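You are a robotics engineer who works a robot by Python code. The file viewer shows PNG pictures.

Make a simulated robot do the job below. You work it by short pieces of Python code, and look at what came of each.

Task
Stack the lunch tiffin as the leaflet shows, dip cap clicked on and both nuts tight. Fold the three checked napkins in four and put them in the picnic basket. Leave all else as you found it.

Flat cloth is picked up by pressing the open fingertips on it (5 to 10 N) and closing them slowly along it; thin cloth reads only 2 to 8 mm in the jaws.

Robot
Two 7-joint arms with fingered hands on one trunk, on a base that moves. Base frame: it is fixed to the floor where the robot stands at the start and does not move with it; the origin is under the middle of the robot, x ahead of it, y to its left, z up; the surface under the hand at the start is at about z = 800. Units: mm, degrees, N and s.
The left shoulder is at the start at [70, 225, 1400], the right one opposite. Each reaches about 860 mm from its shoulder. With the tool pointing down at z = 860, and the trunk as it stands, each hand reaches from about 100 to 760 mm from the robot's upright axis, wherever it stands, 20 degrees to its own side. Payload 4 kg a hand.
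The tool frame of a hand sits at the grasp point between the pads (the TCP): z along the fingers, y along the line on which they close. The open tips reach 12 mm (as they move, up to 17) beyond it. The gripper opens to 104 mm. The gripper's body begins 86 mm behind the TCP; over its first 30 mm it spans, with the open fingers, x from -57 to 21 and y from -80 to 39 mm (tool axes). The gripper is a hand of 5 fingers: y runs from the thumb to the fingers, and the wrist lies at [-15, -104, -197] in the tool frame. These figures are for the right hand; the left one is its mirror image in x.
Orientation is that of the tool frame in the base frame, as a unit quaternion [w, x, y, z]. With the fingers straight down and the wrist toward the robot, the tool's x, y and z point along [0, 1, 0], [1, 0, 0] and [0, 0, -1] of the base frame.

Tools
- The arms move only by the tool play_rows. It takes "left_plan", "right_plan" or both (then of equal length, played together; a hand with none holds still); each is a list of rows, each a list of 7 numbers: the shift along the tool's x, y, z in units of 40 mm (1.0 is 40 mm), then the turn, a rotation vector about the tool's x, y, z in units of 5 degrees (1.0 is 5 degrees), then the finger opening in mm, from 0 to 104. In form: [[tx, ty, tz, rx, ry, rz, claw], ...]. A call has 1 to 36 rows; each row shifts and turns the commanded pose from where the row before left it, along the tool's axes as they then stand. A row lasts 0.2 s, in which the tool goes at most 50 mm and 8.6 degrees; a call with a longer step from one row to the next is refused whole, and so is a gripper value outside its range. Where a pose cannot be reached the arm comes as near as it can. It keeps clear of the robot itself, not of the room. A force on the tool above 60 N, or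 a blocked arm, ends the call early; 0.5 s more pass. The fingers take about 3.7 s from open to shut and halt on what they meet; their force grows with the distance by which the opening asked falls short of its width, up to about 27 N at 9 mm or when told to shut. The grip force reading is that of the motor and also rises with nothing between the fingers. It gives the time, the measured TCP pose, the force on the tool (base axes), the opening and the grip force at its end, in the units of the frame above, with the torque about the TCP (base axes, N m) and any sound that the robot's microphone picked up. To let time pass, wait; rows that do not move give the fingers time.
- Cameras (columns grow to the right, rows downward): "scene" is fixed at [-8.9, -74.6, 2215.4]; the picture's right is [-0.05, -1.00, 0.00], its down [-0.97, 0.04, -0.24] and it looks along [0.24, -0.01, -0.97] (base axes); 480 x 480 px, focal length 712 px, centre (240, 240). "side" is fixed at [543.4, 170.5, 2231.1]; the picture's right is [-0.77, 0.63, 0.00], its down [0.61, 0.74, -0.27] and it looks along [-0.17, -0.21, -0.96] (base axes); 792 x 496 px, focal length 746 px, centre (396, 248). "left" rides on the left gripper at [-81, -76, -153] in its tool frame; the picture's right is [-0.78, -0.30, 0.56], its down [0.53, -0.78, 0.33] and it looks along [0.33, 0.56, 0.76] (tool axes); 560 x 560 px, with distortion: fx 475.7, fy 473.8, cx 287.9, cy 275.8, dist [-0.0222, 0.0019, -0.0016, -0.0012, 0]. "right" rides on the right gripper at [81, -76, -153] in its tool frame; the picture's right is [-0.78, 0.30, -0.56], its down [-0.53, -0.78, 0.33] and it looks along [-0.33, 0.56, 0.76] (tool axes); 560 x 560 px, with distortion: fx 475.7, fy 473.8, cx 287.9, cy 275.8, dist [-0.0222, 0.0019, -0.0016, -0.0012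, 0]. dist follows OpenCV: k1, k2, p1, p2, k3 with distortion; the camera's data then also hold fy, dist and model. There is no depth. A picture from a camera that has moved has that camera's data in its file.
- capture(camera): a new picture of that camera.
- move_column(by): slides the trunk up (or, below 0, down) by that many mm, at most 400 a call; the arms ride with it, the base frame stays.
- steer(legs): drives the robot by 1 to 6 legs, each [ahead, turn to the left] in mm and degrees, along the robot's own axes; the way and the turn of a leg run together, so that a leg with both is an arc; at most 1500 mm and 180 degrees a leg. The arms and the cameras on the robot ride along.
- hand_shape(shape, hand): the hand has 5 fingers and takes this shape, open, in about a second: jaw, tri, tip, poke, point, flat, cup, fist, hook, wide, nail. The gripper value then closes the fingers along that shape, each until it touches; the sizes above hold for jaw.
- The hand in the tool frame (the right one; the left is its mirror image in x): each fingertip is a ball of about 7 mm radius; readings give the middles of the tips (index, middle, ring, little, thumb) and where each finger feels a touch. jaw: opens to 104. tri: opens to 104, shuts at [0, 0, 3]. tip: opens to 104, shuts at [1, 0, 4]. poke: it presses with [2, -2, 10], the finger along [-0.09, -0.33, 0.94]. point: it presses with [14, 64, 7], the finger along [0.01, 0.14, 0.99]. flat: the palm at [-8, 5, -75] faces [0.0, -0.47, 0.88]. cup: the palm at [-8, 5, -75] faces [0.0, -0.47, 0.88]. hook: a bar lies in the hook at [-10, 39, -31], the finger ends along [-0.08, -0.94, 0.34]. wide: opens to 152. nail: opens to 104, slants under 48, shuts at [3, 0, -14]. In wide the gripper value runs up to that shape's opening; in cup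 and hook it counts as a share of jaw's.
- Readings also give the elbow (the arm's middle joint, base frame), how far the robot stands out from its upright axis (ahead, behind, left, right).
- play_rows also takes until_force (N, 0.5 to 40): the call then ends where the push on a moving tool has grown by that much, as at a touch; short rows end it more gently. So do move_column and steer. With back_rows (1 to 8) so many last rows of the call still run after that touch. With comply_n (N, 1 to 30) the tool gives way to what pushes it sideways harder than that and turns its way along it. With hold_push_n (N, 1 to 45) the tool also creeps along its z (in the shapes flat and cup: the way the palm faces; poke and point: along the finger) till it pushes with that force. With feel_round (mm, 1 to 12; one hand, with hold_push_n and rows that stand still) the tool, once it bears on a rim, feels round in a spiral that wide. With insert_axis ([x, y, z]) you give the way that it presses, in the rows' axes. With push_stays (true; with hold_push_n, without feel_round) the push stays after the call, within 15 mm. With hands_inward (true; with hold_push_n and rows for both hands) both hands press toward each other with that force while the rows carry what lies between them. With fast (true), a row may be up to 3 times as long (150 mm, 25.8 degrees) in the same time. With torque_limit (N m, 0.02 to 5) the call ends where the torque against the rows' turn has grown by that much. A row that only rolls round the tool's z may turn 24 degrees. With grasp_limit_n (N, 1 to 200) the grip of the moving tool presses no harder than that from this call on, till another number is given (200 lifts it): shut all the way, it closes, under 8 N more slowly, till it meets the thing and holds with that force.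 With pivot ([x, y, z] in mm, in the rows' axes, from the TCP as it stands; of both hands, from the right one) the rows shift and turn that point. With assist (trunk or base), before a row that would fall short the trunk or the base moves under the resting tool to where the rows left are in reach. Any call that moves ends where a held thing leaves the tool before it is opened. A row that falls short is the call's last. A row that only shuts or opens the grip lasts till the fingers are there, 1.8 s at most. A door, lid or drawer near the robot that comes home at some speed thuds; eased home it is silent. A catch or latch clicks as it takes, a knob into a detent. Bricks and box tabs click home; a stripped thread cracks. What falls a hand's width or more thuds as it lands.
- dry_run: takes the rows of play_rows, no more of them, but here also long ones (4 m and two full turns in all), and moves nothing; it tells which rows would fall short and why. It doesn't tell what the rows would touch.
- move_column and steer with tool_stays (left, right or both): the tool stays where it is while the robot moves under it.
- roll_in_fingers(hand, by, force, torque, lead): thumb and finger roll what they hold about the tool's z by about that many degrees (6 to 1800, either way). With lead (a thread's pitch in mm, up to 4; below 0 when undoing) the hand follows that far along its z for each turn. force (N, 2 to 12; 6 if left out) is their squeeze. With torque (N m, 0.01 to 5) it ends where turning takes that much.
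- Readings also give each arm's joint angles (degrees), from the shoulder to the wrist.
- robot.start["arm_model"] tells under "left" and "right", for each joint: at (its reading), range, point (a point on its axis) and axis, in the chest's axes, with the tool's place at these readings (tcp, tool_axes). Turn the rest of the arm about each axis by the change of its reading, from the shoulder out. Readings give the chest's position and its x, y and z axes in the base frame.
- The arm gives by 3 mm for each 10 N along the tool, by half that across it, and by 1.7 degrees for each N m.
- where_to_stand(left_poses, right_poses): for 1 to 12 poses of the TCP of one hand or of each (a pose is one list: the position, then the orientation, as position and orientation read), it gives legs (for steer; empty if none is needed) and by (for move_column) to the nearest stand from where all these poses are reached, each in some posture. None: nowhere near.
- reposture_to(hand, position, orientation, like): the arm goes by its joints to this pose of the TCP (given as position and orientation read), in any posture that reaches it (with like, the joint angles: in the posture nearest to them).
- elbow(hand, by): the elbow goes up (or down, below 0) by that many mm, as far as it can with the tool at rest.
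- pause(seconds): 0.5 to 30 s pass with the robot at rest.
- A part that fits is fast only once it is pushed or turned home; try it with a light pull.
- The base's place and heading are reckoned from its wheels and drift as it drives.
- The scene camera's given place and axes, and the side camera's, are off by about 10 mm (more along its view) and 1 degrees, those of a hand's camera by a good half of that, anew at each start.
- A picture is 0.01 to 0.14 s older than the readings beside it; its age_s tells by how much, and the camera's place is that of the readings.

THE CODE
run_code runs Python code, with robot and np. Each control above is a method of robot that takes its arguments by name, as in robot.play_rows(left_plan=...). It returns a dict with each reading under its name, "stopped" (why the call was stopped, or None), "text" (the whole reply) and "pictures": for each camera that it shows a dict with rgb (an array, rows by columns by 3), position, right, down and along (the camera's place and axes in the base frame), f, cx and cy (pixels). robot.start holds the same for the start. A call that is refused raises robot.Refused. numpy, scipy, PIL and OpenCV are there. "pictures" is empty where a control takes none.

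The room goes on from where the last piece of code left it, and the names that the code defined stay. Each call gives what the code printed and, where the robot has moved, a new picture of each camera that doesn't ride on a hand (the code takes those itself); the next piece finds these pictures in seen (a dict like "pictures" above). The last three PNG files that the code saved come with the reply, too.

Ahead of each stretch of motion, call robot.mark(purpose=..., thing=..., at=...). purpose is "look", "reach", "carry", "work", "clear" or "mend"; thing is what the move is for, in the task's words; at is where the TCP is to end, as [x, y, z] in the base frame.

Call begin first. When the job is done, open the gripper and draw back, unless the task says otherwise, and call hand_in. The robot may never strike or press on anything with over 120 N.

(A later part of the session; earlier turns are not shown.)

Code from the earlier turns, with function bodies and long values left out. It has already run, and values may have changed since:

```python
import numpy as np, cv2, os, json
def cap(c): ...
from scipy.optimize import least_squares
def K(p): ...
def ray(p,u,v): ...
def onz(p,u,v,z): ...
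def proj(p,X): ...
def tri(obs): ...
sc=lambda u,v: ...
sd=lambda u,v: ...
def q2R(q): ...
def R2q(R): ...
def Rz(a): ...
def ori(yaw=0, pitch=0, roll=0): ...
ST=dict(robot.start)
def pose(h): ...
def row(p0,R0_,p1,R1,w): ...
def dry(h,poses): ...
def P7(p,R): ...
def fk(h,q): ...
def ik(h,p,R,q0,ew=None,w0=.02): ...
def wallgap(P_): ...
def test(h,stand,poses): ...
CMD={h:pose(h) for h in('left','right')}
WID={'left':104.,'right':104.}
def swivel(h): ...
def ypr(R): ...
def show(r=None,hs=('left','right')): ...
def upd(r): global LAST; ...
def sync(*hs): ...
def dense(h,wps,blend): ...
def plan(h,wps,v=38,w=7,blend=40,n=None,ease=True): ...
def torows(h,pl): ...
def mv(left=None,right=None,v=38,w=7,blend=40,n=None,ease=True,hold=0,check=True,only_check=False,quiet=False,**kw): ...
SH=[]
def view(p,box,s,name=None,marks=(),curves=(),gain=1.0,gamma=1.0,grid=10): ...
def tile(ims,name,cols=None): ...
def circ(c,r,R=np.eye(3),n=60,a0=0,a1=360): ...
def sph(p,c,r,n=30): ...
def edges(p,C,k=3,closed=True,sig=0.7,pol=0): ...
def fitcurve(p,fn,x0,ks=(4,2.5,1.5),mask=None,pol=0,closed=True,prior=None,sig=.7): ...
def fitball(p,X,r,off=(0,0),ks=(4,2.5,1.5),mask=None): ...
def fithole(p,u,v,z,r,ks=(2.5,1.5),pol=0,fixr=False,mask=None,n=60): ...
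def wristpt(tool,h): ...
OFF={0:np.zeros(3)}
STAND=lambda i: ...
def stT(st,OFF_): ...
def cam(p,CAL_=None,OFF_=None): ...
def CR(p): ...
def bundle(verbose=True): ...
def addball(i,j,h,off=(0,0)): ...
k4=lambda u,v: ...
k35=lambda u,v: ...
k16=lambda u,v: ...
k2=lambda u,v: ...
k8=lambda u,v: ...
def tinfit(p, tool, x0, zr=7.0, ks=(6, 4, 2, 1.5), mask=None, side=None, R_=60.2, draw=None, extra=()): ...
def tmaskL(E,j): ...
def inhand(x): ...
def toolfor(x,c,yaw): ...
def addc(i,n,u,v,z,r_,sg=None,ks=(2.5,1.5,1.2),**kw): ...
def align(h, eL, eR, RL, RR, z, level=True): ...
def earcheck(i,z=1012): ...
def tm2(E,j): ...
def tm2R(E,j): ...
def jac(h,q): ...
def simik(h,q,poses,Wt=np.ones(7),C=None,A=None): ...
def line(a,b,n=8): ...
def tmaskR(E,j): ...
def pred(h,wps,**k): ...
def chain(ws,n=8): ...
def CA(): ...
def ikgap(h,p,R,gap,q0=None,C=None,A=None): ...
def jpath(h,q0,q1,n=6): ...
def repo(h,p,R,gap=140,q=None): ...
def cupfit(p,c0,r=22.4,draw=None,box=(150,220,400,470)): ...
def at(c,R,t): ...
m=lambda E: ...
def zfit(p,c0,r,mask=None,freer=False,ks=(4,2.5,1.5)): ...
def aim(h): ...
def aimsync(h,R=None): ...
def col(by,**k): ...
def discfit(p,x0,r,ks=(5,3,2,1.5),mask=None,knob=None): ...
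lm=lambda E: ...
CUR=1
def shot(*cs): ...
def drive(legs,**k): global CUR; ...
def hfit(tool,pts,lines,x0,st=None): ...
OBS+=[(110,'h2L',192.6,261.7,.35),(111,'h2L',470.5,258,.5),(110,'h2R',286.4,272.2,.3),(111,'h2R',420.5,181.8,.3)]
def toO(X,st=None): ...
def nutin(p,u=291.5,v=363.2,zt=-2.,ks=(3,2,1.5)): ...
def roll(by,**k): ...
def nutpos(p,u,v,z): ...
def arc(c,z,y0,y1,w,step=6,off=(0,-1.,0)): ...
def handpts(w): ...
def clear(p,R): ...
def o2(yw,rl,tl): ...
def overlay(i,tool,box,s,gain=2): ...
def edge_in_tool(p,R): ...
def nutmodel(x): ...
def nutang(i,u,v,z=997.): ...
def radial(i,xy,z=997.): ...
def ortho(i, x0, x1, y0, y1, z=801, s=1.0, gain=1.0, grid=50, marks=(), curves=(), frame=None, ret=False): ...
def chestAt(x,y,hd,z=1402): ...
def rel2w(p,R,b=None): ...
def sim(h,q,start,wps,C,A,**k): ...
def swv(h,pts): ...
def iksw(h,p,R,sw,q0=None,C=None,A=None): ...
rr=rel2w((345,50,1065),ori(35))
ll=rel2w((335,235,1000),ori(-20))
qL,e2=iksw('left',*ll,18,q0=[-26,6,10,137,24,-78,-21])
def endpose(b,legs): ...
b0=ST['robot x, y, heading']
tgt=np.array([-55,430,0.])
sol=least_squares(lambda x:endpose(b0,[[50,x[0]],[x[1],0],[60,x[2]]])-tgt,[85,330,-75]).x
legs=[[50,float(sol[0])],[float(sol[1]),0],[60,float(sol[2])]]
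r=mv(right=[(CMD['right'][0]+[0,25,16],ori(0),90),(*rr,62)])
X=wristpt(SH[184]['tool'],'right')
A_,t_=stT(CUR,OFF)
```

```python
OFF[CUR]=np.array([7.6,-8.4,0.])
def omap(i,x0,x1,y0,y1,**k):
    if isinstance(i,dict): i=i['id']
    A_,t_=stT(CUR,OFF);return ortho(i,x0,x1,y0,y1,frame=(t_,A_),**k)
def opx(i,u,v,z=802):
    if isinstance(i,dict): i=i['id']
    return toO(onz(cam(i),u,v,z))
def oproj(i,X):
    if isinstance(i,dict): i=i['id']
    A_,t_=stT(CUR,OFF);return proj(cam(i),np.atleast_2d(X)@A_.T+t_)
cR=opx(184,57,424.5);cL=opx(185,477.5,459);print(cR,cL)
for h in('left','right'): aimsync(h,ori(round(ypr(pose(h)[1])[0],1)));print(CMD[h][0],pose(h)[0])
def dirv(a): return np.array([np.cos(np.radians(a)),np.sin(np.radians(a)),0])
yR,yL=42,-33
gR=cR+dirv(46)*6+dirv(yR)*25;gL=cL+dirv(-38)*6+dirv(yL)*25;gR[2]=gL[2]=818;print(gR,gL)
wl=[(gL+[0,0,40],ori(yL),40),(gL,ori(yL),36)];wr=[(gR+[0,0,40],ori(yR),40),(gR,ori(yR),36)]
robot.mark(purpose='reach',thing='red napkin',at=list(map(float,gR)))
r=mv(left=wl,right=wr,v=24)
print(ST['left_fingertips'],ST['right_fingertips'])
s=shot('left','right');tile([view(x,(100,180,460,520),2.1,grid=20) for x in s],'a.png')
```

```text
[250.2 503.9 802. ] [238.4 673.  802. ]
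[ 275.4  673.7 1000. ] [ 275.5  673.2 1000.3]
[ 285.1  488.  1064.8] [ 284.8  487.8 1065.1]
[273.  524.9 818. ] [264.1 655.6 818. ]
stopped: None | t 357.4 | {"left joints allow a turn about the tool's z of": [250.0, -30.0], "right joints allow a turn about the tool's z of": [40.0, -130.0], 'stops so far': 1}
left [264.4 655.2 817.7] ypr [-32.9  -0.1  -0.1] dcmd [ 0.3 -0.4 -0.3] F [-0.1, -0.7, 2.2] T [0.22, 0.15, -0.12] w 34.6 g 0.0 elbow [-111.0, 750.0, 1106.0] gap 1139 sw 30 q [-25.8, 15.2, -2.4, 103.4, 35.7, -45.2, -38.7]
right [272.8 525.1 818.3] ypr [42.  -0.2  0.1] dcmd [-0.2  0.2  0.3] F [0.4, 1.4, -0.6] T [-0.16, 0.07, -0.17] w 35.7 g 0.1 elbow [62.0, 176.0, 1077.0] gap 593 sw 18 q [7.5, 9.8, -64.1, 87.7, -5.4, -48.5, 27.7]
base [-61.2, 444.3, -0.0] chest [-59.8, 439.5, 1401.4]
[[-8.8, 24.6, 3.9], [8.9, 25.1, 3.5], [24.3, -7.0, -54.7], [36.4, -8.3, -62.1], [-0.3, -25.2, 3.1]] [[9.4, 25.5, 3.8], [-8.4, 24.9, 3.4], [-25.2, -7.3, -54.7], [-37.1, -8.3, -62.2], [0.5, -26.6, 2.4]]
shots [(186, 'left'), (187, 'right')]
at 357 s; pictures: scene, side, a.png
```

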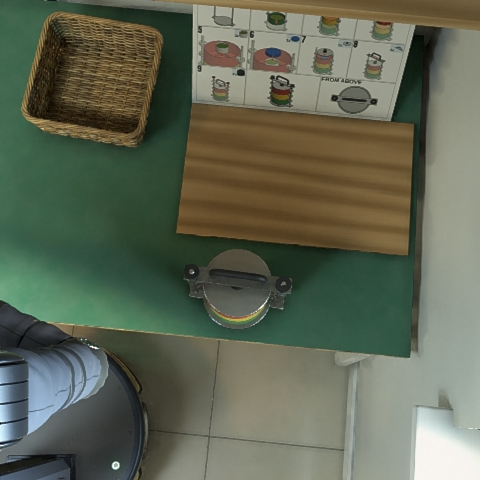

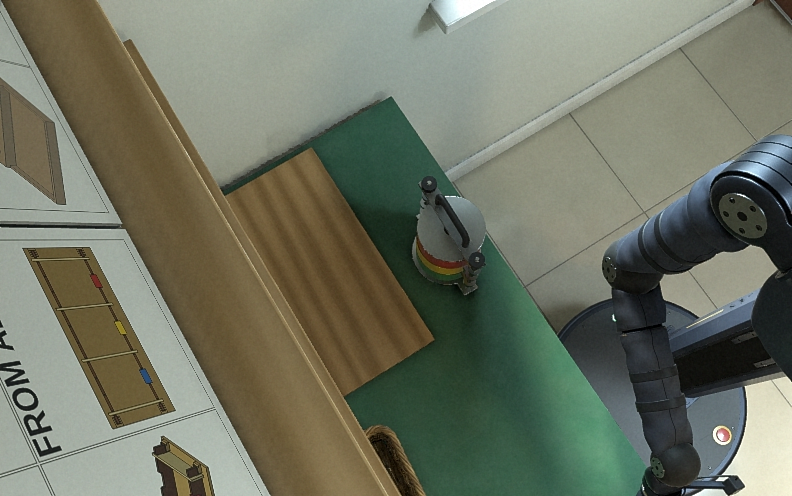

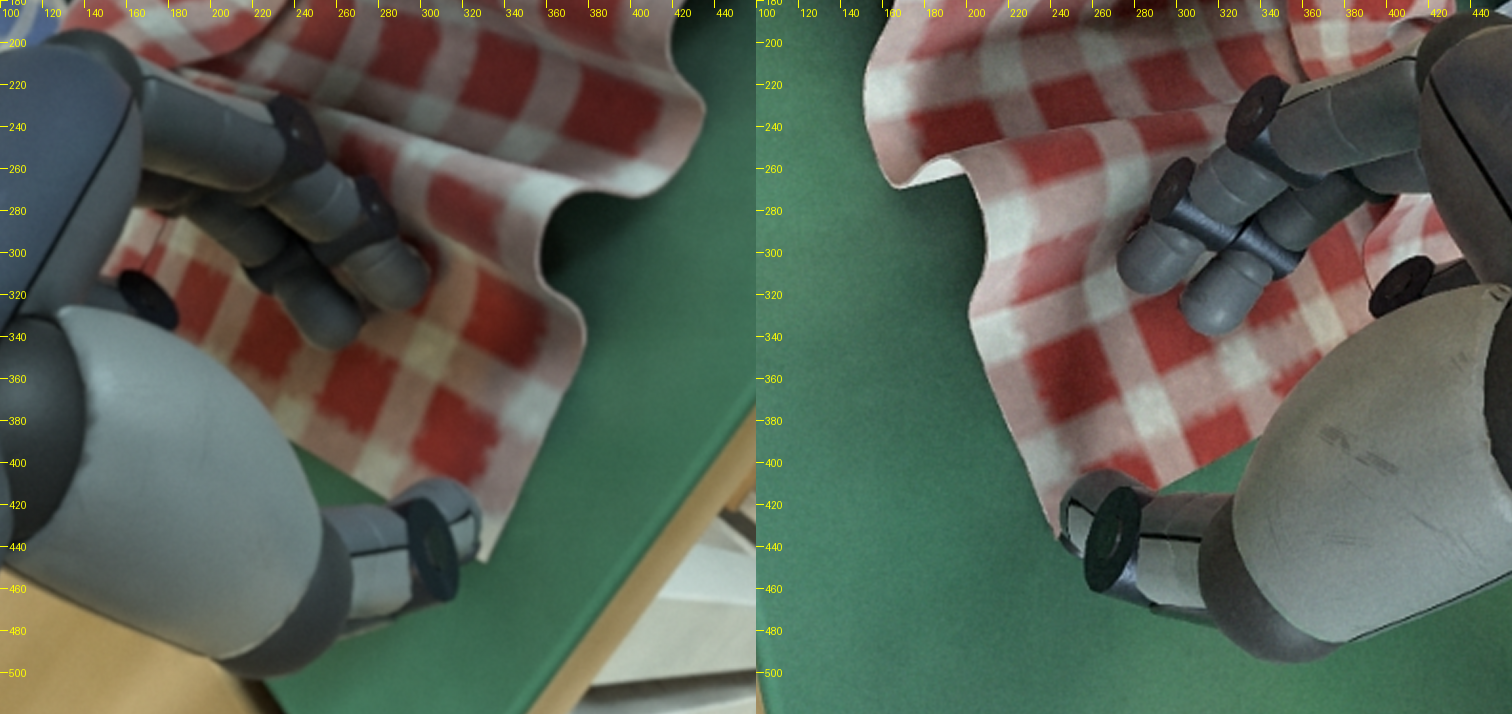

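```python
def press(hs,F=7,n=5):
    r=upd(robot.play_rows(**{h+'_plan':[[0,0,0,0,0,0,float(WID[h])]]*n for h in hs},hold_push_n=F,grasp_limit_n=200));show(r,hs);return r
def close(hs,F=7,step=4.5,pre=0,shift=None):
    n=int(np.ceil(max(WID[h] for h in hs)/step))
    A={h+'_plan':[[0,0,0,0,0,0,float(WID[h])]]*pre+[[0,(shift or {}).get(h,0)/40/n,0,0,0,0,float(WID[h]*(1-k/n))] for k in range(1,n+1)]+[[0,0,0,0,0,0,0.]]*2 for h in hs}
    r=upd(robot.play_rows(**A,hold_push_n=F,grasp_limit_n=200))
    for h in hs: WID[h]=0.;aimsync(h,CMD[h][1])
    show(r,hs);return r
HS=('left','right')
robot.mark(purpose='work',thing='red napkin',at=list(map(float,gR-[0,0,6])))
r=close(HS,7,pre=5)
print(ST['left_fingertips'],ST['right_fingertips'])
s=shot('left','right');tile([view(x,(100,180,460,520),2.1,grid=20) for x in s],'a.png')
```

```text
stopped: stopped in row 6 (right hand): the held thing left the tool; the commanded pose is now the measured one | t 359.5 | {'left_mean force': [-0.33, -1.35, 2.4], 'right_mean force': [0.69, 0.28, 3.74], "left joints allow a turn about the tool's z of": [250.0, -30.0], "right joints allow a turn about the tool's z of": [40.0, -130.0], 'stops so far': 1, 'stopped in row 6 (right hand)': 'the held thing left the tool; the commanded pose is now the measured one'}
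left [265.  655.1 811.6] ypr [-32.9  -0.   -0. ] dcmd [-0.   0.4 -0.4] F [-1.5, -0.3, 1.5] T [0.14, -0.11, -0.04] w 22.0 g 8.0 elbow [-109.0, 750.0, 1105.0] gap 1139 sw 30 q [-25.4, 15.2, -2.8, 102.0, 36.0, -44.2, -39.2]
right [274.6 526.8 812.5] ypr [42.   0.3  0. ] dcmd [0.7 1.  1.4] F [2.8, 1.0, 3.1] T [-0.06, 0.25, 0.06] w 29.6 g 0.1 elbow [61.0, 178.0, 1077.0] gap 595 sw 18 q [7.3, 9.4, -63.9, 86.2, -5.8, -46.7, 27.9]
base [-61.2, 444.3, -0.0] chest [-59.7, 439.8, 1401.3]
[[-8.1, 14.4, 3.2], [9.6, 16.3, 3.0], [24.9, -7.0, -60.9], [35.7, -7.8, -66.7], [-0.4, -11.8, 0.6]] [[8.6, 23.1, 4.3], [-9.0, 23.0, 4.6], [-25.2, -7.3, -54.7], [-35.4, -7.6, -62.2], [0.2, -21.7, 2.4]]
shots [(188, 'left'), (189, 'right')]
at 360 s; pictures: scene, side, a.png
```

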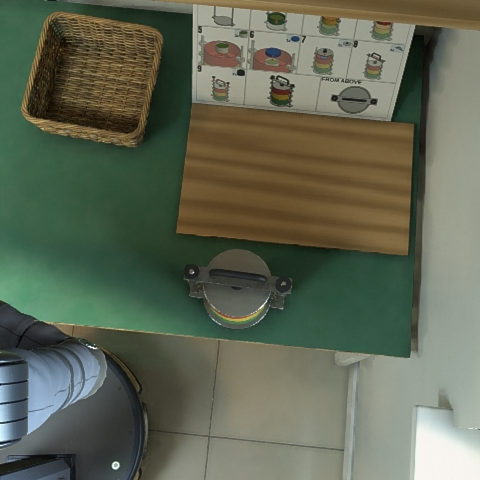

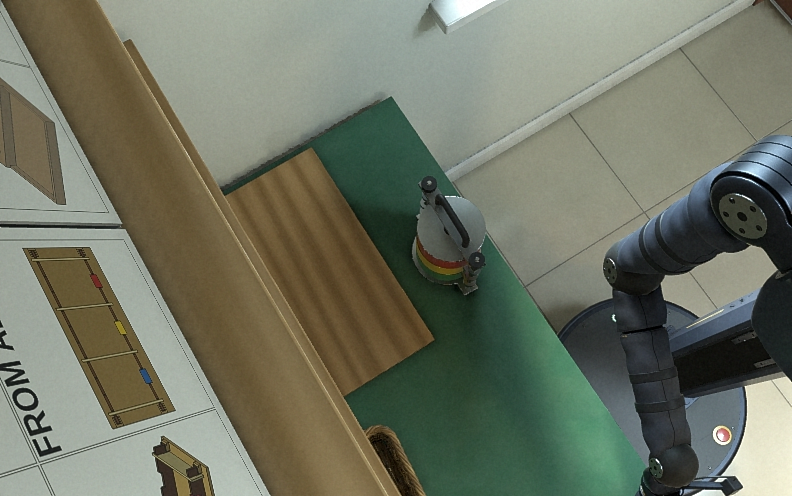

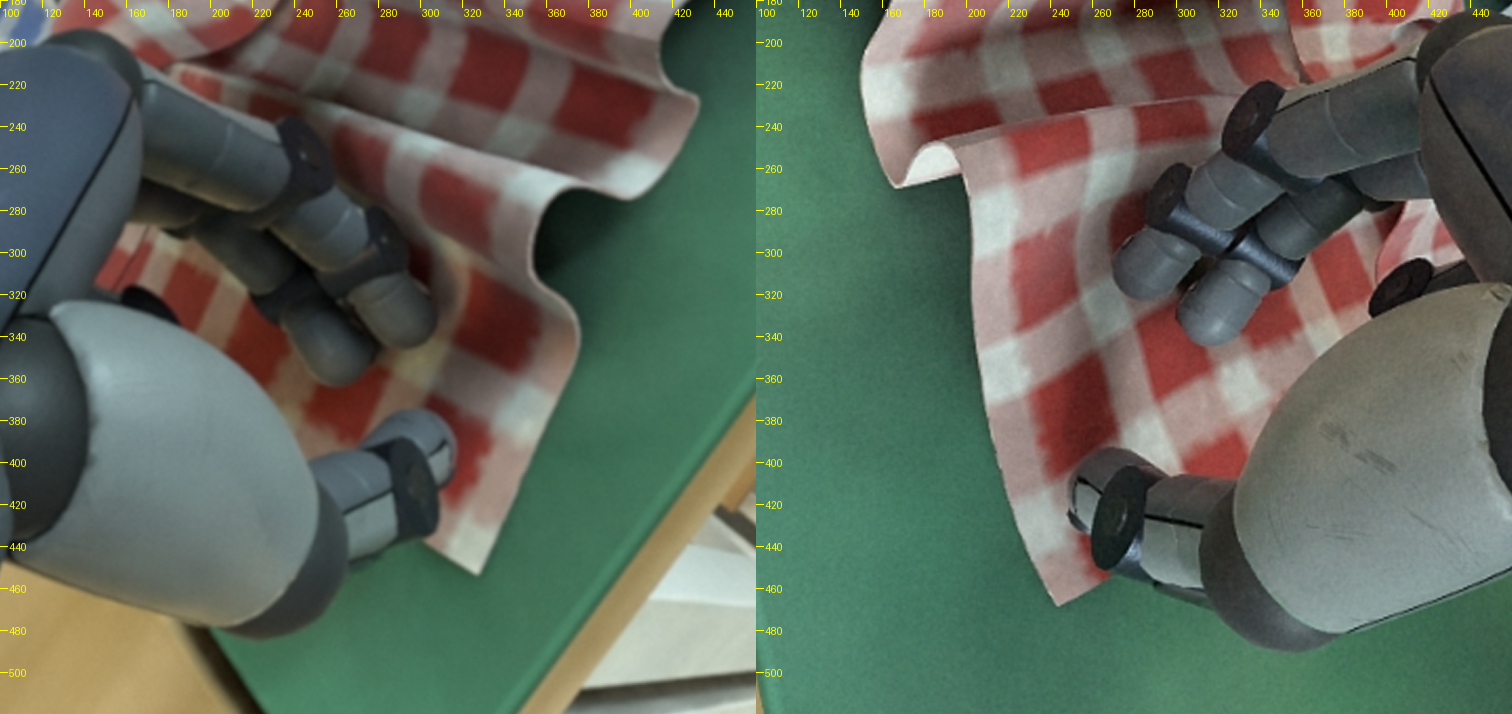

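```python
print(r['text'])
s=shot('left','right');print(s[0]['tips'],s[1]['tips'],s[0]['tool'][0],s[1]['tool'][0]);tile([view(x,(180,230,400,490),3.4,grid=20) for x in s],'a.png')
```

```text
time_s: 359.5
left_position: [265.0, 655.1, 811.6]
left_orientation: [0.0, 0.878, 0.478, 0.0]
left_wrist_force: [-1.5, -0.3, 1.5]
left_mean force: [-0.33, -1.35, 2.4]
left_ft_torque: [0.14, -0.11, -0.04]
left_width: 22.0
left_grip_force: 8.0
left_shape: tri
left_fingertips: [[-8.1, 14.4, 3.2], [9.6, 16.3, 3.0], [24.9, -7.0, -60.9], [35.7, -7.8, -66.7], [-0.4, -11.8, 0.6]]
left_joint angles: [-25.4, 15.2, -2.8, 102.0, 36.0, -44.2, -39.2]
left_elbow: [-109.0, 750.0, 1105.0]
right_position: [274.6, 526.8, 812.5]
right_orientation: [0.001, 0.407, 0.914, 0.002]
right_wrist_force: [2.8, 1.0, 3.1]
right_mean force: [0.69, 0.28, 3.74]
right_ft_torque: [-0.06, 0.25, 0.06]
right_width: 29.6
right_grip_force: 0.1
right_shape: tri
right_fingertips: [[8.6, 23.1, 4.3], [-9.0, 23.0, 4.6], [-25.2, -7.3, -54.7], [-35.4, -7.6, -62.2], [0.2, -21.7, 2.4]]
right_joint angles: [7.3, 9.4, -63.9, 86.2, -5.8, -46.7, 27.9]
right_elbow: [61.0, 178.0, 1077.0]
left joints allow a turn about the tool's z of: [250.0, -30.0]
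right joints allow a turn about the tool's z of: [40.0, -130.0]
trunk travel left (down, up): [-896.0, 44.0]
robot x, y, heading: [-61.2, 444.3, -0.0]
stands out: [390.0, 270.0, 370.0, 330.0]
chest position: [-59.7, 439.8, 1401.3]
chest axes: [[1.0, 0.0019, -0.0001], [-0.0019, 1.0, -0.0003], [0.0001, 0.0003, 1.0]]
stops so far: 1
stopped in row 6 (right hand): the held thing left the tool; the commanded pose is now the measured one
shots [(190, 'left'), (191, 'right')]
[[-8.1, 14.4, 3.2], [9.6, 16.3, 3.0], [24.9, -7.0, -60.9], [35.7, -7.8, -66.7], [-0.4, -11.8, 0.6]] [[8.6, 23.1, 4.3], [-9.0, 23.0, 4.6], [-25.2, -7.3, -54.7], [-35.4, -7.6, -62.2], [0.2, -21.7, 2.4]] [265.  655.1 811.6] [274.6 526.8 812.5]
at 360 s; pictures: a.png
```

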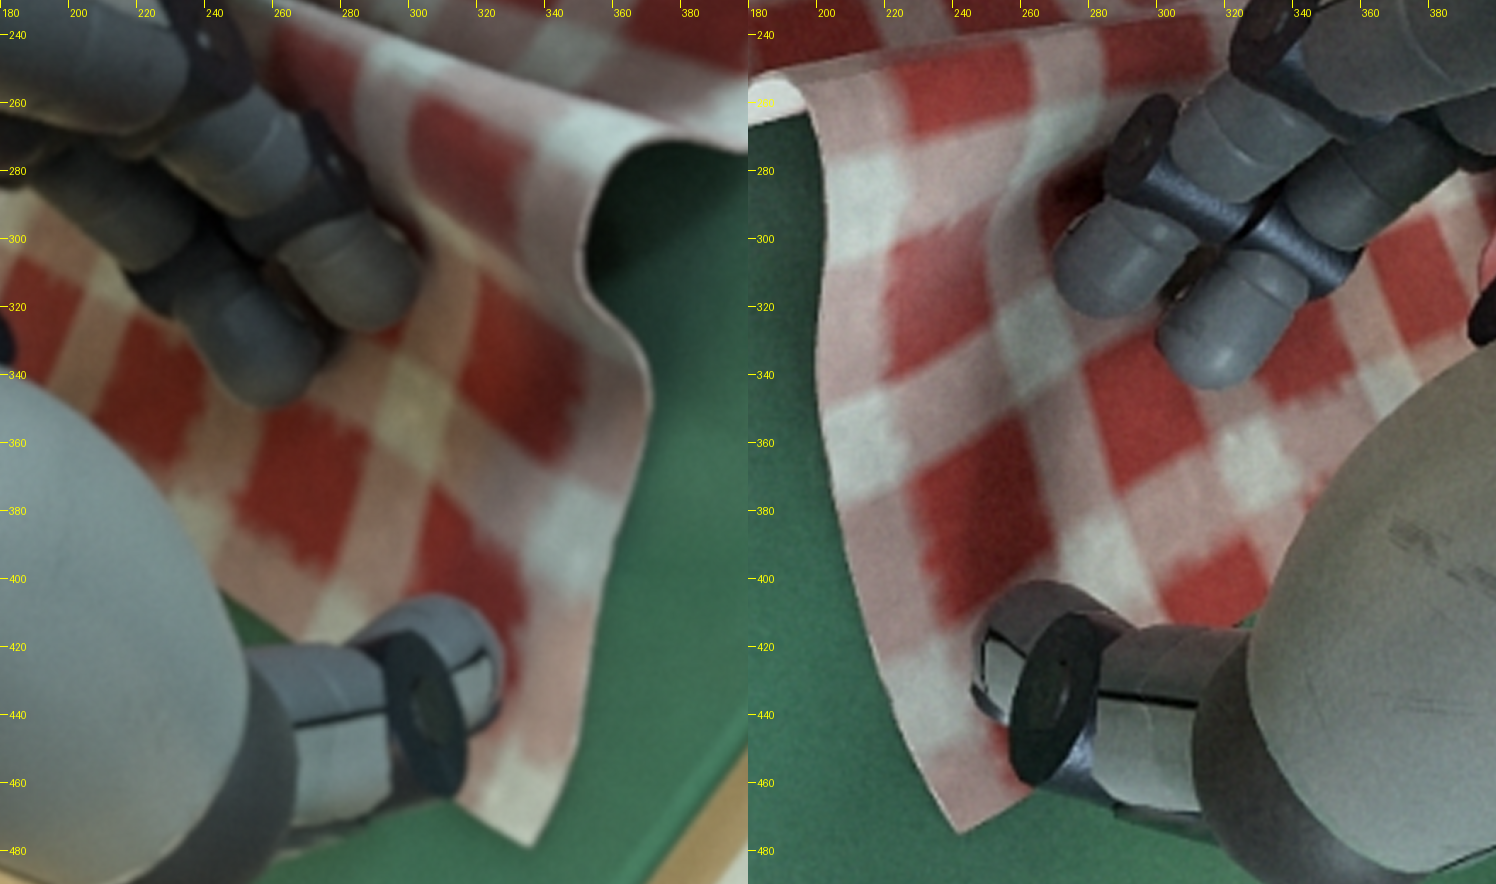

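```python
cL=opx(190,336,479,801.5);cR=opx(191,242.5,475,801.5);print(cL,cR)
WID['left']=WID['right']=31.5
for h in HS: aimsync(h,ori({'left':yL,'right':yR}[h]));print(CMD[h][0])
gR=cR+dirv(48)*7+dirv(yR)*25;gL=cL+dirv(-38)*7+dirv(yL)*25;gR[2]=gL[2]=816;print(gR,gL)
robot.mark(purpose='mend',thing='red napkin',at=list(map(float,gR)))
r=mv(left=[(CMD['left'][0]+[0,0,6],ori(yL,1.5),31.5),(gL,ori(yL,3),35)],right=[(CMD['right'][0]+[0,0,6],ori(yR,1.5),31.5),(gR,ori(yR,3),35)],v=8,blend=4,check=False)
s=shot('left','right');ims=[view(x,(180,230,400,490),2.2,grid=20) for x in s]
robot.mark(purpose='work',thing='red napkin',at=list(map(float,gR-[0,0,4])))
r=press(HS,8,6);print(ST['left_fingertips'],ST['right_fingertips'])
s=shot('left','right');tile(ims+[view(x,(180,230,400,490),2.2,grid=20) for x in s],'a.png',2)
```

```text
[227.5 678.7 801.5] [243.1 495.  801.5]
[265.6 654.5 809.2]
[273.3 525.4 811.1]
[266.3 516.9 816. ] [253.9 660.8 816. ]
stopped: None | t 361.5 | {"left joints allow a turn about the tool's z of": [260.0, -30.0], "right joints allow a turn about the tool's z of": [40.0, -150.0], 'stops so far': 1}
left [253.3 661.4 818.8] ypr [-32.9   3.   -0.2] dcmd [-0.6  0.6  2.8] F [-0.4, -1.6, -1.0] T [0.18, -0.08, -0.03] w 36.1 g 0.1 elbow [-126.0, 763.0, 1116.0] gap 1150 sw 38 q [-29.0, 17.5, -2.2, 103.8, 41.2, -39.8, -42.0]
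right [267.2 517.2 816.5] ypr [42.   3.1 -0.1] dcmd [0.9 0.3 0.5] F [1.1, 1.6, -1.5] T [-0.03, 0.14, -0.06] w 35.9 g 0.0 elbow [47.0, 163.0, 1077.0] gap 578 sw 17 q [4.9, 12.1, -63.3, 89.3, -8.6, -44.0, 29.2]
base [-61.2, 444.3, -0.0] chest [-60.0, 439.4, 1401.3]
shots [(192, 'left'), (193, 'right')]
stopped: None | t 363.2 | {'left_mean force': [-1.66, -1.02, 6.2], 'left_touch': [None, None, None, None, [-4.8, -29.2, 11.7]], 'right_mean force': [0.01, -0.77, 7.28], 'right_touch': [None, None, None, None, [3.5, -28.7, 12.2]], "left joints allow a turn about the tool's z of": [260.0, -30.0], "right joints allow a turn about the tool's z of": [40.0, -50.0], 'stops so far': 1}
left [253.5 660.3 813.5] ypr [-32.9   2.8  -0.2] dcmd [-0.4 -0.5 -2.5] F [-2.5, -1.2, 7.1] T [0.16, 0.17, 0.0] w 35.1 g 0.0 elbow [-123.0, 762.0, 1115.0] gap 1149 sw 37 q [-28.3, 17.4, -2.7, 102.5, 41.1, -39.4, -42.1]
right [267.1 518.1 814. ] ypr [42.   2.8 -0.1] dcmd [ 0.8  1.2 -2. ] F [0.6, -1.5, 8.9] T [-0.11, 0.35, 0.04] w 34.0 g 0.0 elbow [49.0, 166.0, 1077.0] gap 581 sw 17 q [5.1, 11.6, -63.4, 88.4, -8.3, -43.8, 29.1]
base [-61.2, 444.3, -0.0] chest [-61.6, 438.5, 1401.3]
[[-8.4, 24.5, 3.6], [9.1, 25.0, 3.2], [25.2, -7.4, -56.3], [36.3, -9.2, -61.9], [-0.4, -25.8, 3.0]] [[8.5, 23.6, 3.4], [-9.7, 24.2, 4.2], [-25.2, -7.3, -54.7], [-35.4, -7.6, -62.2], [-1.0, -26.9, 2.8]]
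shots [(194, 'left'), (195, 'right')]
at 363 s; pictures: scene, side, a.png
```

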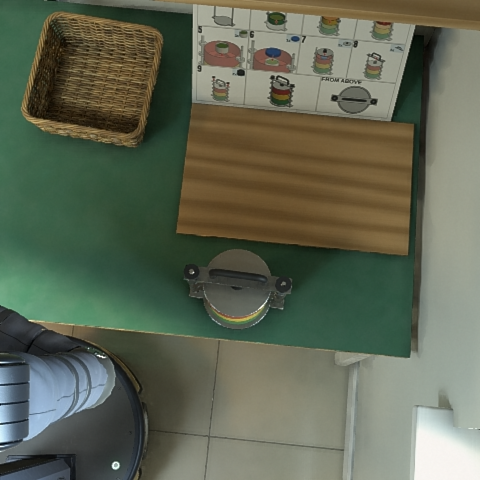

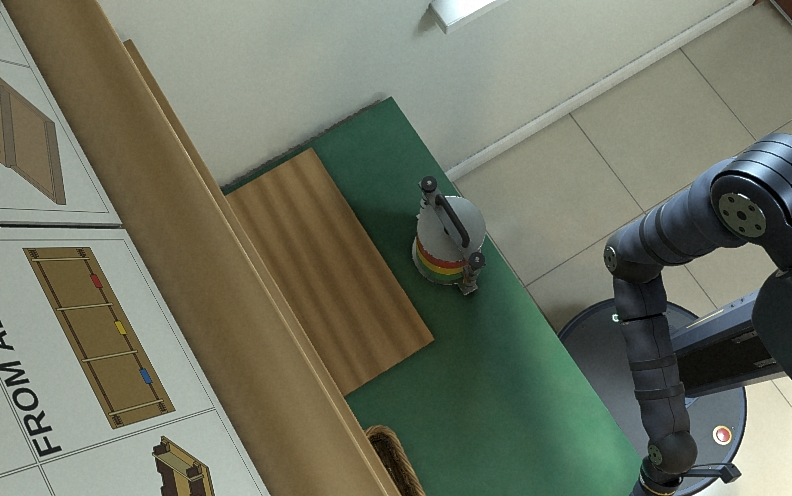

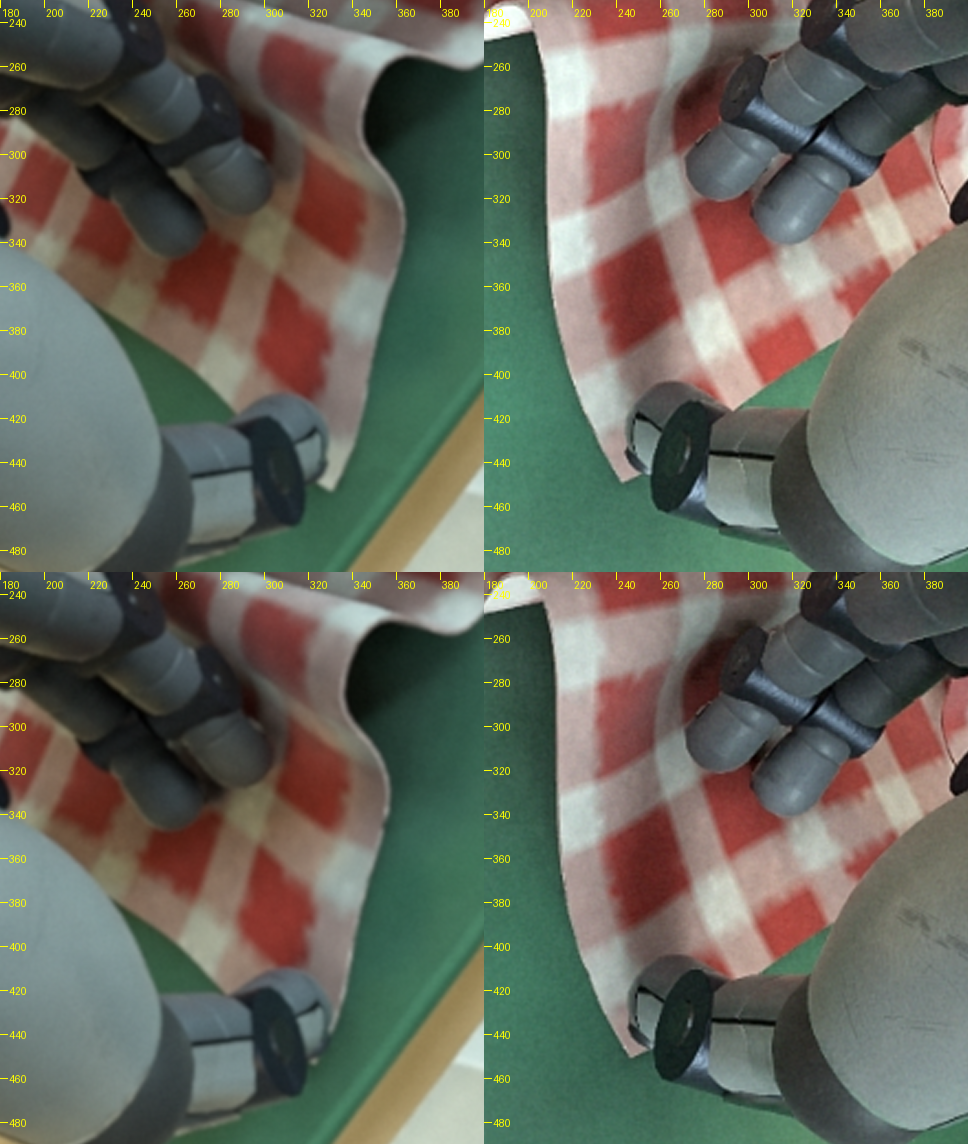

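```python
r=mv(left=[(CMD['left'][0],ori(yL,-1.8),35)],right=[(CMD['right'][0],ori(yR,-1.8),35)],w=2.5,hold=3,check=False,hold_push_n=8)
print(ST['left_fingertips'],ST['right_fingertips'])
s=shot('left','right');ims=[view(x,(180,230,400,490),2.2,grid=20) for x in s]
CMD['left']=(CMD['left'][0],ori(yL,-1.8));CMD['right']=(CMD['right'][0],ori(yR,-1.8))
r=close(HS,8,step=5)
print(ST['left_fingertips'],ST['right_fingertips'])
s=shot('left','right');tile(ims+[view(x,(180,230,400,490),2.2,grid=20) for x in s],'a.png',2)
```

```text
stopped: None | t 365.1 | {'left_mean force': [-2.56, -0.83, 8.14], 'right_mean force': [1.47, -0.16, 7.81], "left joints allow a turn about the tool's z of": [250.0, -30.0], "right joints allow a turn about the tool's z of": [40.0, -130.0], 'stops so far': 1}
left [254.  659.6 812.4] ypr [-32.8  -1.2  -0.1] dcmd [0. 0. 0.] F [-2.7, -0.1, 9.6] T [-0.13, -0.27, -0.01] w 34.4 g 0.1 elbow [-115.0, 753.0, 1109.0] gap 1142 sw 32 q [-26.7, 15.8, -2.5, 103.1, 35.3, -44.8, -38.2]
right [268.2 518.4 812.5] ypr [42.1 -0.6 -0.1] dcmd [0. 0. 0.] F [1.0, -0.3, 8.7] T [0.01, -0.14, -0.24] w 34.4 g 0.1 elbow [59.0, 173.0, 1077.0] gap 590 sw 18 q [6.9, 10.4, -63.8, 87.4, -5.0, -47.8, 27.3]
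base [-61.2, 444.3, -0.0] chest [-61.4, 438.4, 1401.4]
[[-8.4, 24.5, 3.6], [9.1, 23.7, 3.9], [25.2, -7.4, -56.3], [36.3, -9.2, -61.9], [0.6, -24.3, 3.7]] [[8.1, 22.9, 4.5], [-9.2, 24.1, 3.9], [-25.2, -7.3, -54.7], [-35.4, -7.6, -62.2], [1.1, -25.2, 2.5]]
shots [(196, 'left'), (197, 'right')]
stopped: stopped in row 2 (right hand): the held thing left the tool; the commanded pose is now the measured one | t 366.3 | {'left_mean force': [-1.14, -1.14, 6.66], 'right_mean force': [3.97, 3.12, 5.34], "left joints allow a turn about the tool's z of": [250.0, -30.0], "right joints allow a turn about the tool's z of": [40.0, -130.0], 'stops so far': 1, 'stopped in row 2 (right hand)': 'the held thing left the tool; the commanded pose is now the measured one'}
left [255.1 659.3 812.4] ypr [-32.8  -1.2   0.3] dcmd [-0.3  0.2  0.3] F [-0.8, -0.3, 1.1] T [0.03, -0.04, -0.01] w 20.3 g 18.3 elbow [-115.0, 753.0, 1108.0] gap 1142 sw 32 q [-26.6, 15.8, -2.6, 103.2, 35.4, -45.0, -38.1]
right [269.  519.7 812.9] ypr [42.1 -0.7 -0.2] dcmd [-0.2 -0.   1.1] F [0.2, 0.4, 0.5] T [-0.08, 0.11, -0.12] w 21.1 g 0.0 elbow [59.0, 173.0, 1077.0] gap 590 sw 18 q [6.9, 10.4, -63.8, 87.6, -4.8, -47.9, 27.2]
base [-61.2, 444.3, -0.0] chest [-59.9, 439.5, 1401.2]
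[[-7.5, 11.1, 1.2], [8.5, 9.7, 0.0], [25.0, -7.3, -59.9], [36.1, -8.2, -65.7], [-2.5, 3.1, -4.4]] [[9.3, 18.6, 3.8], [-9.0, 19.5, 4.1], [-25.0, -7.4, -55.1], [-35.4, -7.6, -62.2], [0.2, -19.7, 3.2]]
shots [(198, 'left'), (199, 'right')]
at 366 s; pictures: scene, side, a.png
```

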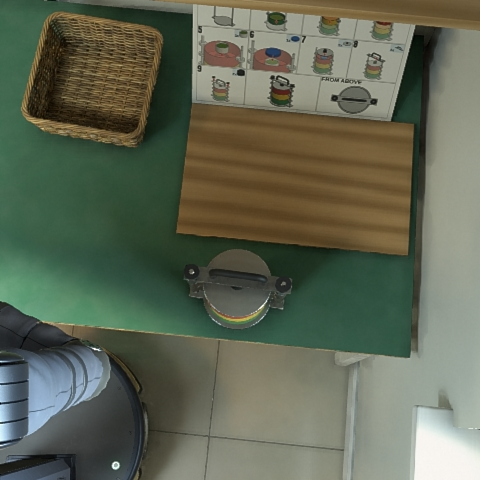

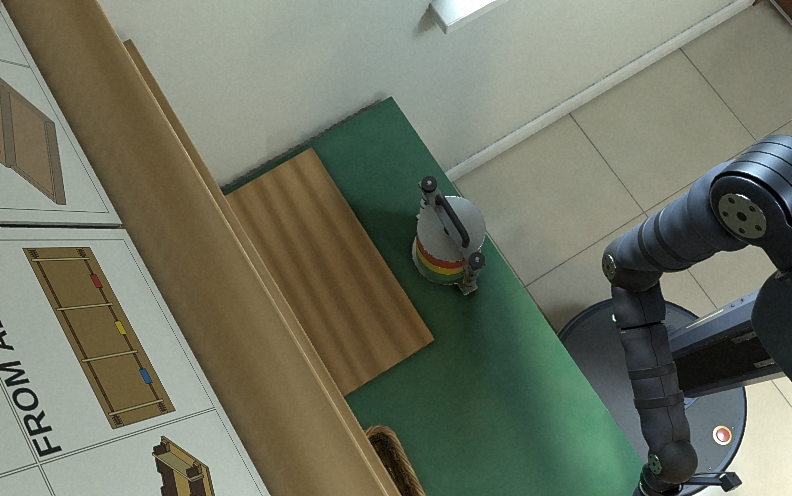

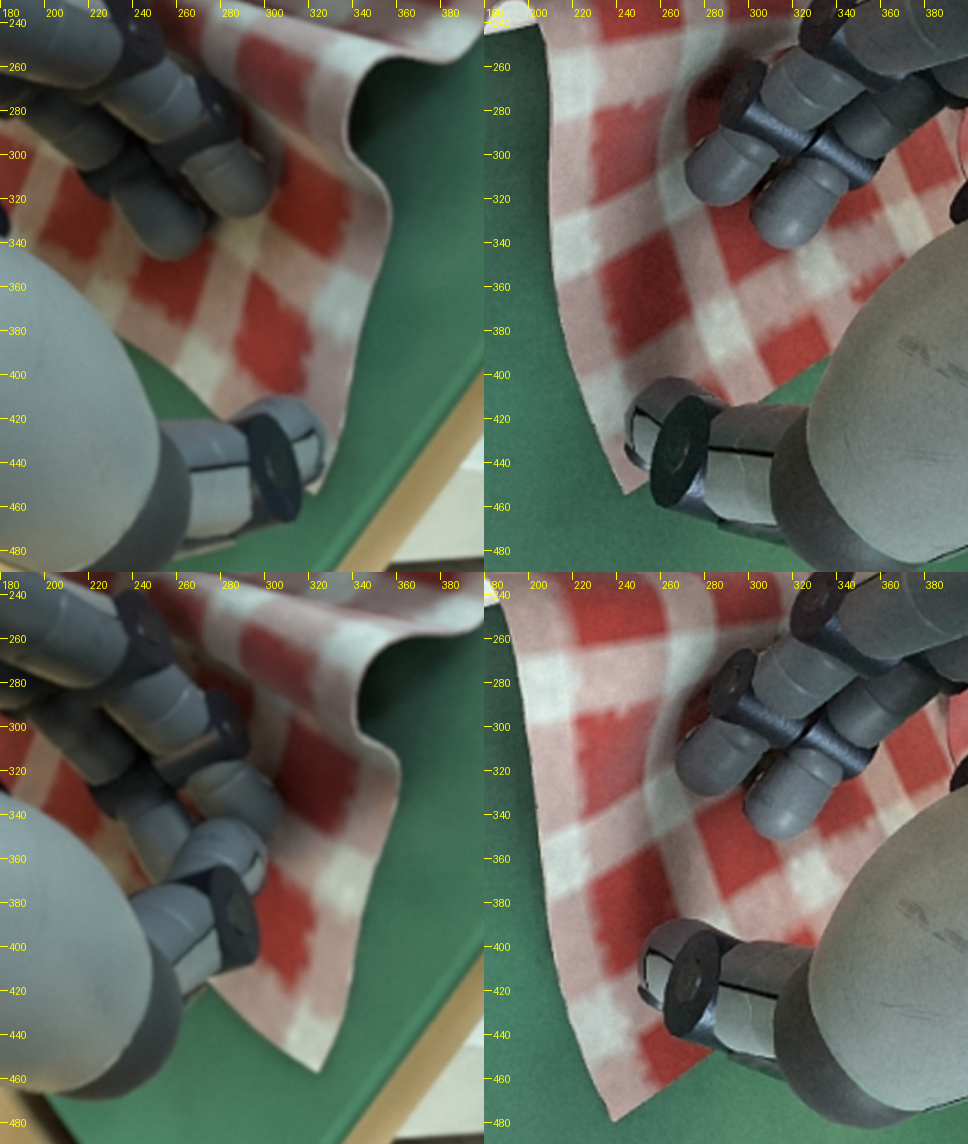

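```python
s=shot('left','right');tile([view(x,(180,230,400,510),3.2,grid=20) for x in s],'a.png')
tile([omap(x,190,330,460,720,s=2.9,z=801.5,grid=20) for x in s],'b.png')
print({k:v for k,v in cap('left').items() if k!='rgb'})
```

```text
shots [(200, 'left'), (201, 'right')]
{'position': array([149.9, 631.5, 967. ]), 'right': array([-0.7, -0.5, -0.5]), 'down': array([-0.4,  0.9, -0.3]), 'along': array([ 0.6, -0. , -0.8]), 'f': 475.7, 'cx': 287.9, 'cy': 275.8, 'fy': 473.8, 'dist': array([-0.,  0., -0., -0.,  0.]), 'model': 'radial', 'age_s': 0.025}
at 366 s; pictures: a.png, b.png
```

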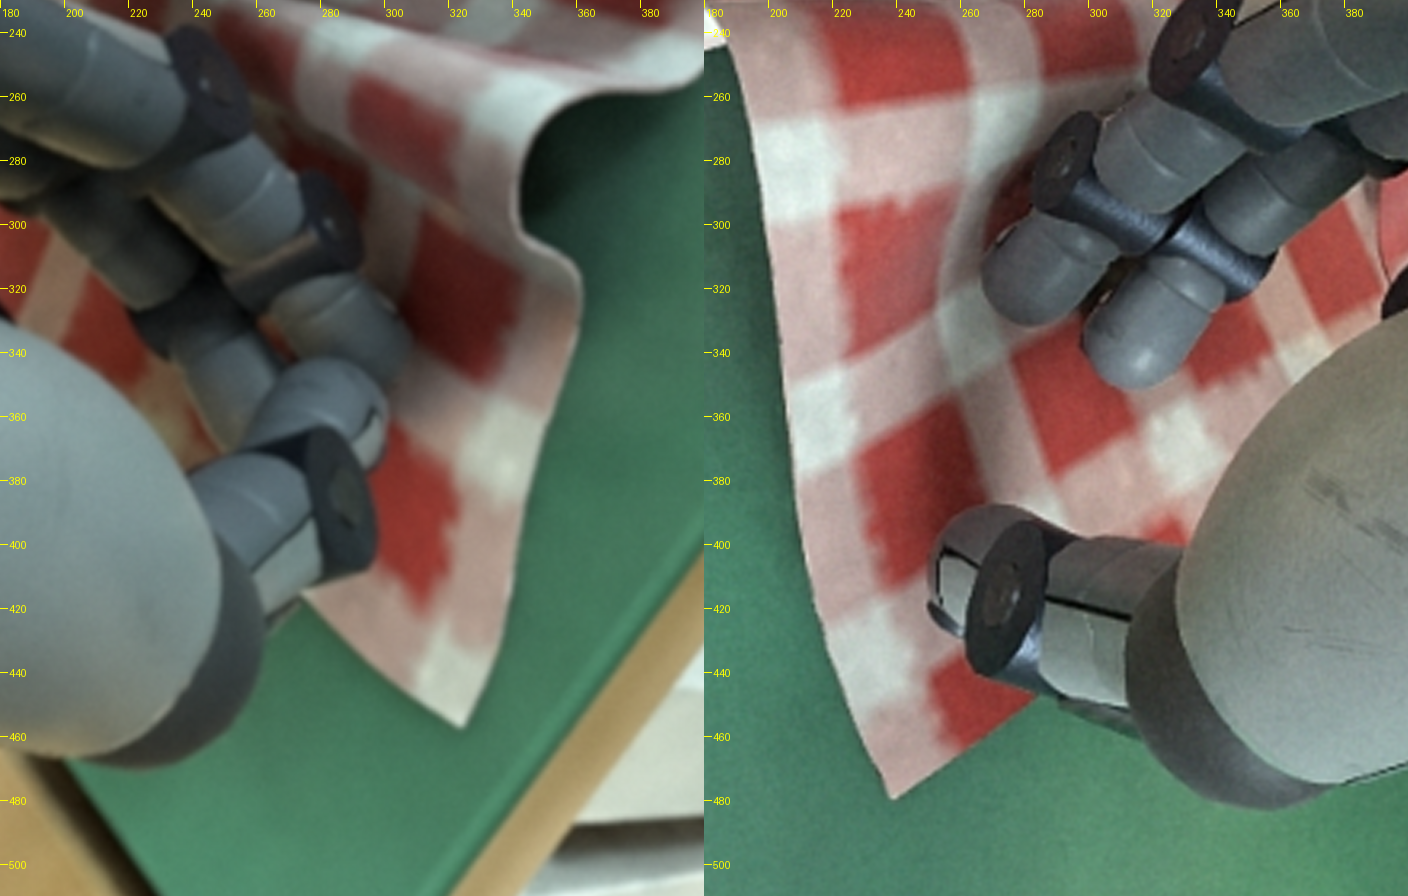

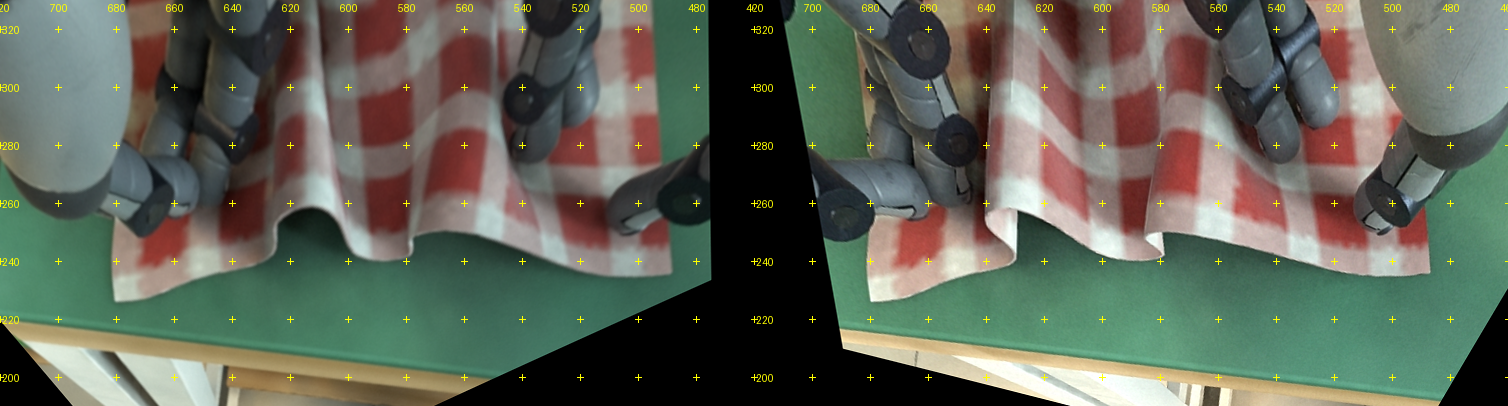

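```python
cL=np.array([226.3,680.3,0]);cR=np.array([236.2,487.7,0])
gR=cR+dirv(46)*13+dirv(yR)*27;gL=cL+dirv(-38)*13+dirv(yL)*27;gR[2]=gL[2]=816;print(gR,gL)
WID['left']=WID['right']=25.
for h in HS: aimsync(h,pose(h)[1]);print(CMD[h][0])
robot.mark(purpose='mend',thing='red napkin',at=list(map(float,gR)))
up6=lambda h,y:(CMD[h][0]*[1,1,0]+[0,0,819],ori(y,0),25)
r=mv(left=[up6('left',yL),(gL+[0,0,3],ori(yL,1.3),40)],right=[up6('right',yR),(gR+[0,0,3],ori(yR,1.3),40)],v=6,blend=2,hold=3,check=False)
robot.mark(purpose='work',thing='red napkin',at=list(map(float,gR-[0,0,4])))
r=press(HS,10,8);print(ST['left_fingertips'],ST['right_fingertips'])
s=shot('left','right');tile([view(x,(180,230,400,490),3.2,grid=20) for x in s],'a.png',2)
```

```text
[265.3 515.1 816. ] [259.2 657.6 816. ]
[255.4 659.1 812.1]
[269.2 519.7 811.8]
stopped: None | t 367.8 | {'left_mean force': [0.2, -1.85, 0.06], 'right_mean force': [1.12, 1.64, 0.29], "left joints allow a turn about the tool's z of": [260.0, -30.0], "right joints allow a turn about the tool's z of": [40.0, -150.0], 'stops so far': 1}
left [258.9 657.2 819.6] ypr [-33.3   1.3   0. ] dcmd [-0.3 -0.4  0.6] F [0.1, -1.9, 0.1] T [0.17, 0.01, -0.04] w 39.7 g 0.0 elbow [-117.0, 759.0, 1111.0] gap 1147 sw 34 q [-27.2, 16.9, -2.7, 103.9, 38.2, -42.8, -39.6]
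right [265.5 515.4 818.9] ypr [42.1  1.4  0. ] dcmd [ 0.2  0.3 -0.1] F [1.0, 1.7, 0.3] T [-0.25, 0.33, -0.04] w 38.0 g 0.2 elbow [50.0, 164.0, 1077.0] gap 580 sw 17 q [5.3, 12.0, -63.4, 90.1, -7.0, -46.5, 28.1]
base [-61.2, 444.3, -0.0] chest [-59.9, 439.4, 1401.4]
stopped: None | t 369.6 | {'left_mean force': [-0.46, -2.24, 7.65], 'left_touch': [None, None, None, None, [-4.6, -31.8, 11.1]], 'right_mean force': [1.76, -0.17, 7.63], 'right_touch': [None, None, None, None, [3.5, -32.7, 12.1]], "left joints allow a turn about the tool's z of": [260.0, -30.0], "right joints allow a turn about the tool's z of": [40.0, -140.0], 'stops so far': 1}
left [260.1 657.2 812.8] ypr [-33.2   1.   -0.1] dcmd [ 0.9 -0.4 -6.2] F [-0.8, -1.5, 12.0] T [0.51, 0.37, 0.03] w 40.1 g 0.0 elbow [-113.0, 758.0, 1109.0] gap 1147 sw 34 q [-26.4, 16.8, -3.2, 102.2, 38.1, -42.1, -40.0]
right [265.9 516.5 813. ] ypr [42.1  1.3  0.1] dcmd [ 0.6  1.4 -6. ] F [2.5, -0.6, 9.3] T [-0.25, 0.65, 0.06] w 39.3 g 0.2 elbow [51.0, 167.0, 1077.0] gap 583 sw 17 q [5.5, 11.3, -63.4, 88.3, -6.9, -45.5, 28.0]
base [-61.2, 444.3, -0.0] chest [-61.4, 438.5, 1401.4]
[[-8.9, 26.8, 4.6], [9.2, 27.0, 4.5], [25.0, -7.5, -56.6], [36.2, -8.3, -62.4], [0.6, -28.1, 3.1]] [[8.6, 26.6, 4.7], [-8.7, 27.6, 3.3], [-24.7, -6.8, -54.9], [-35.4, -7.6, -62.2], [0.5, -27.9, 2.7]]
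shots [(202, 'left'), (203, 'right')]
at 370 s; pictures: scene, side, a.png
```

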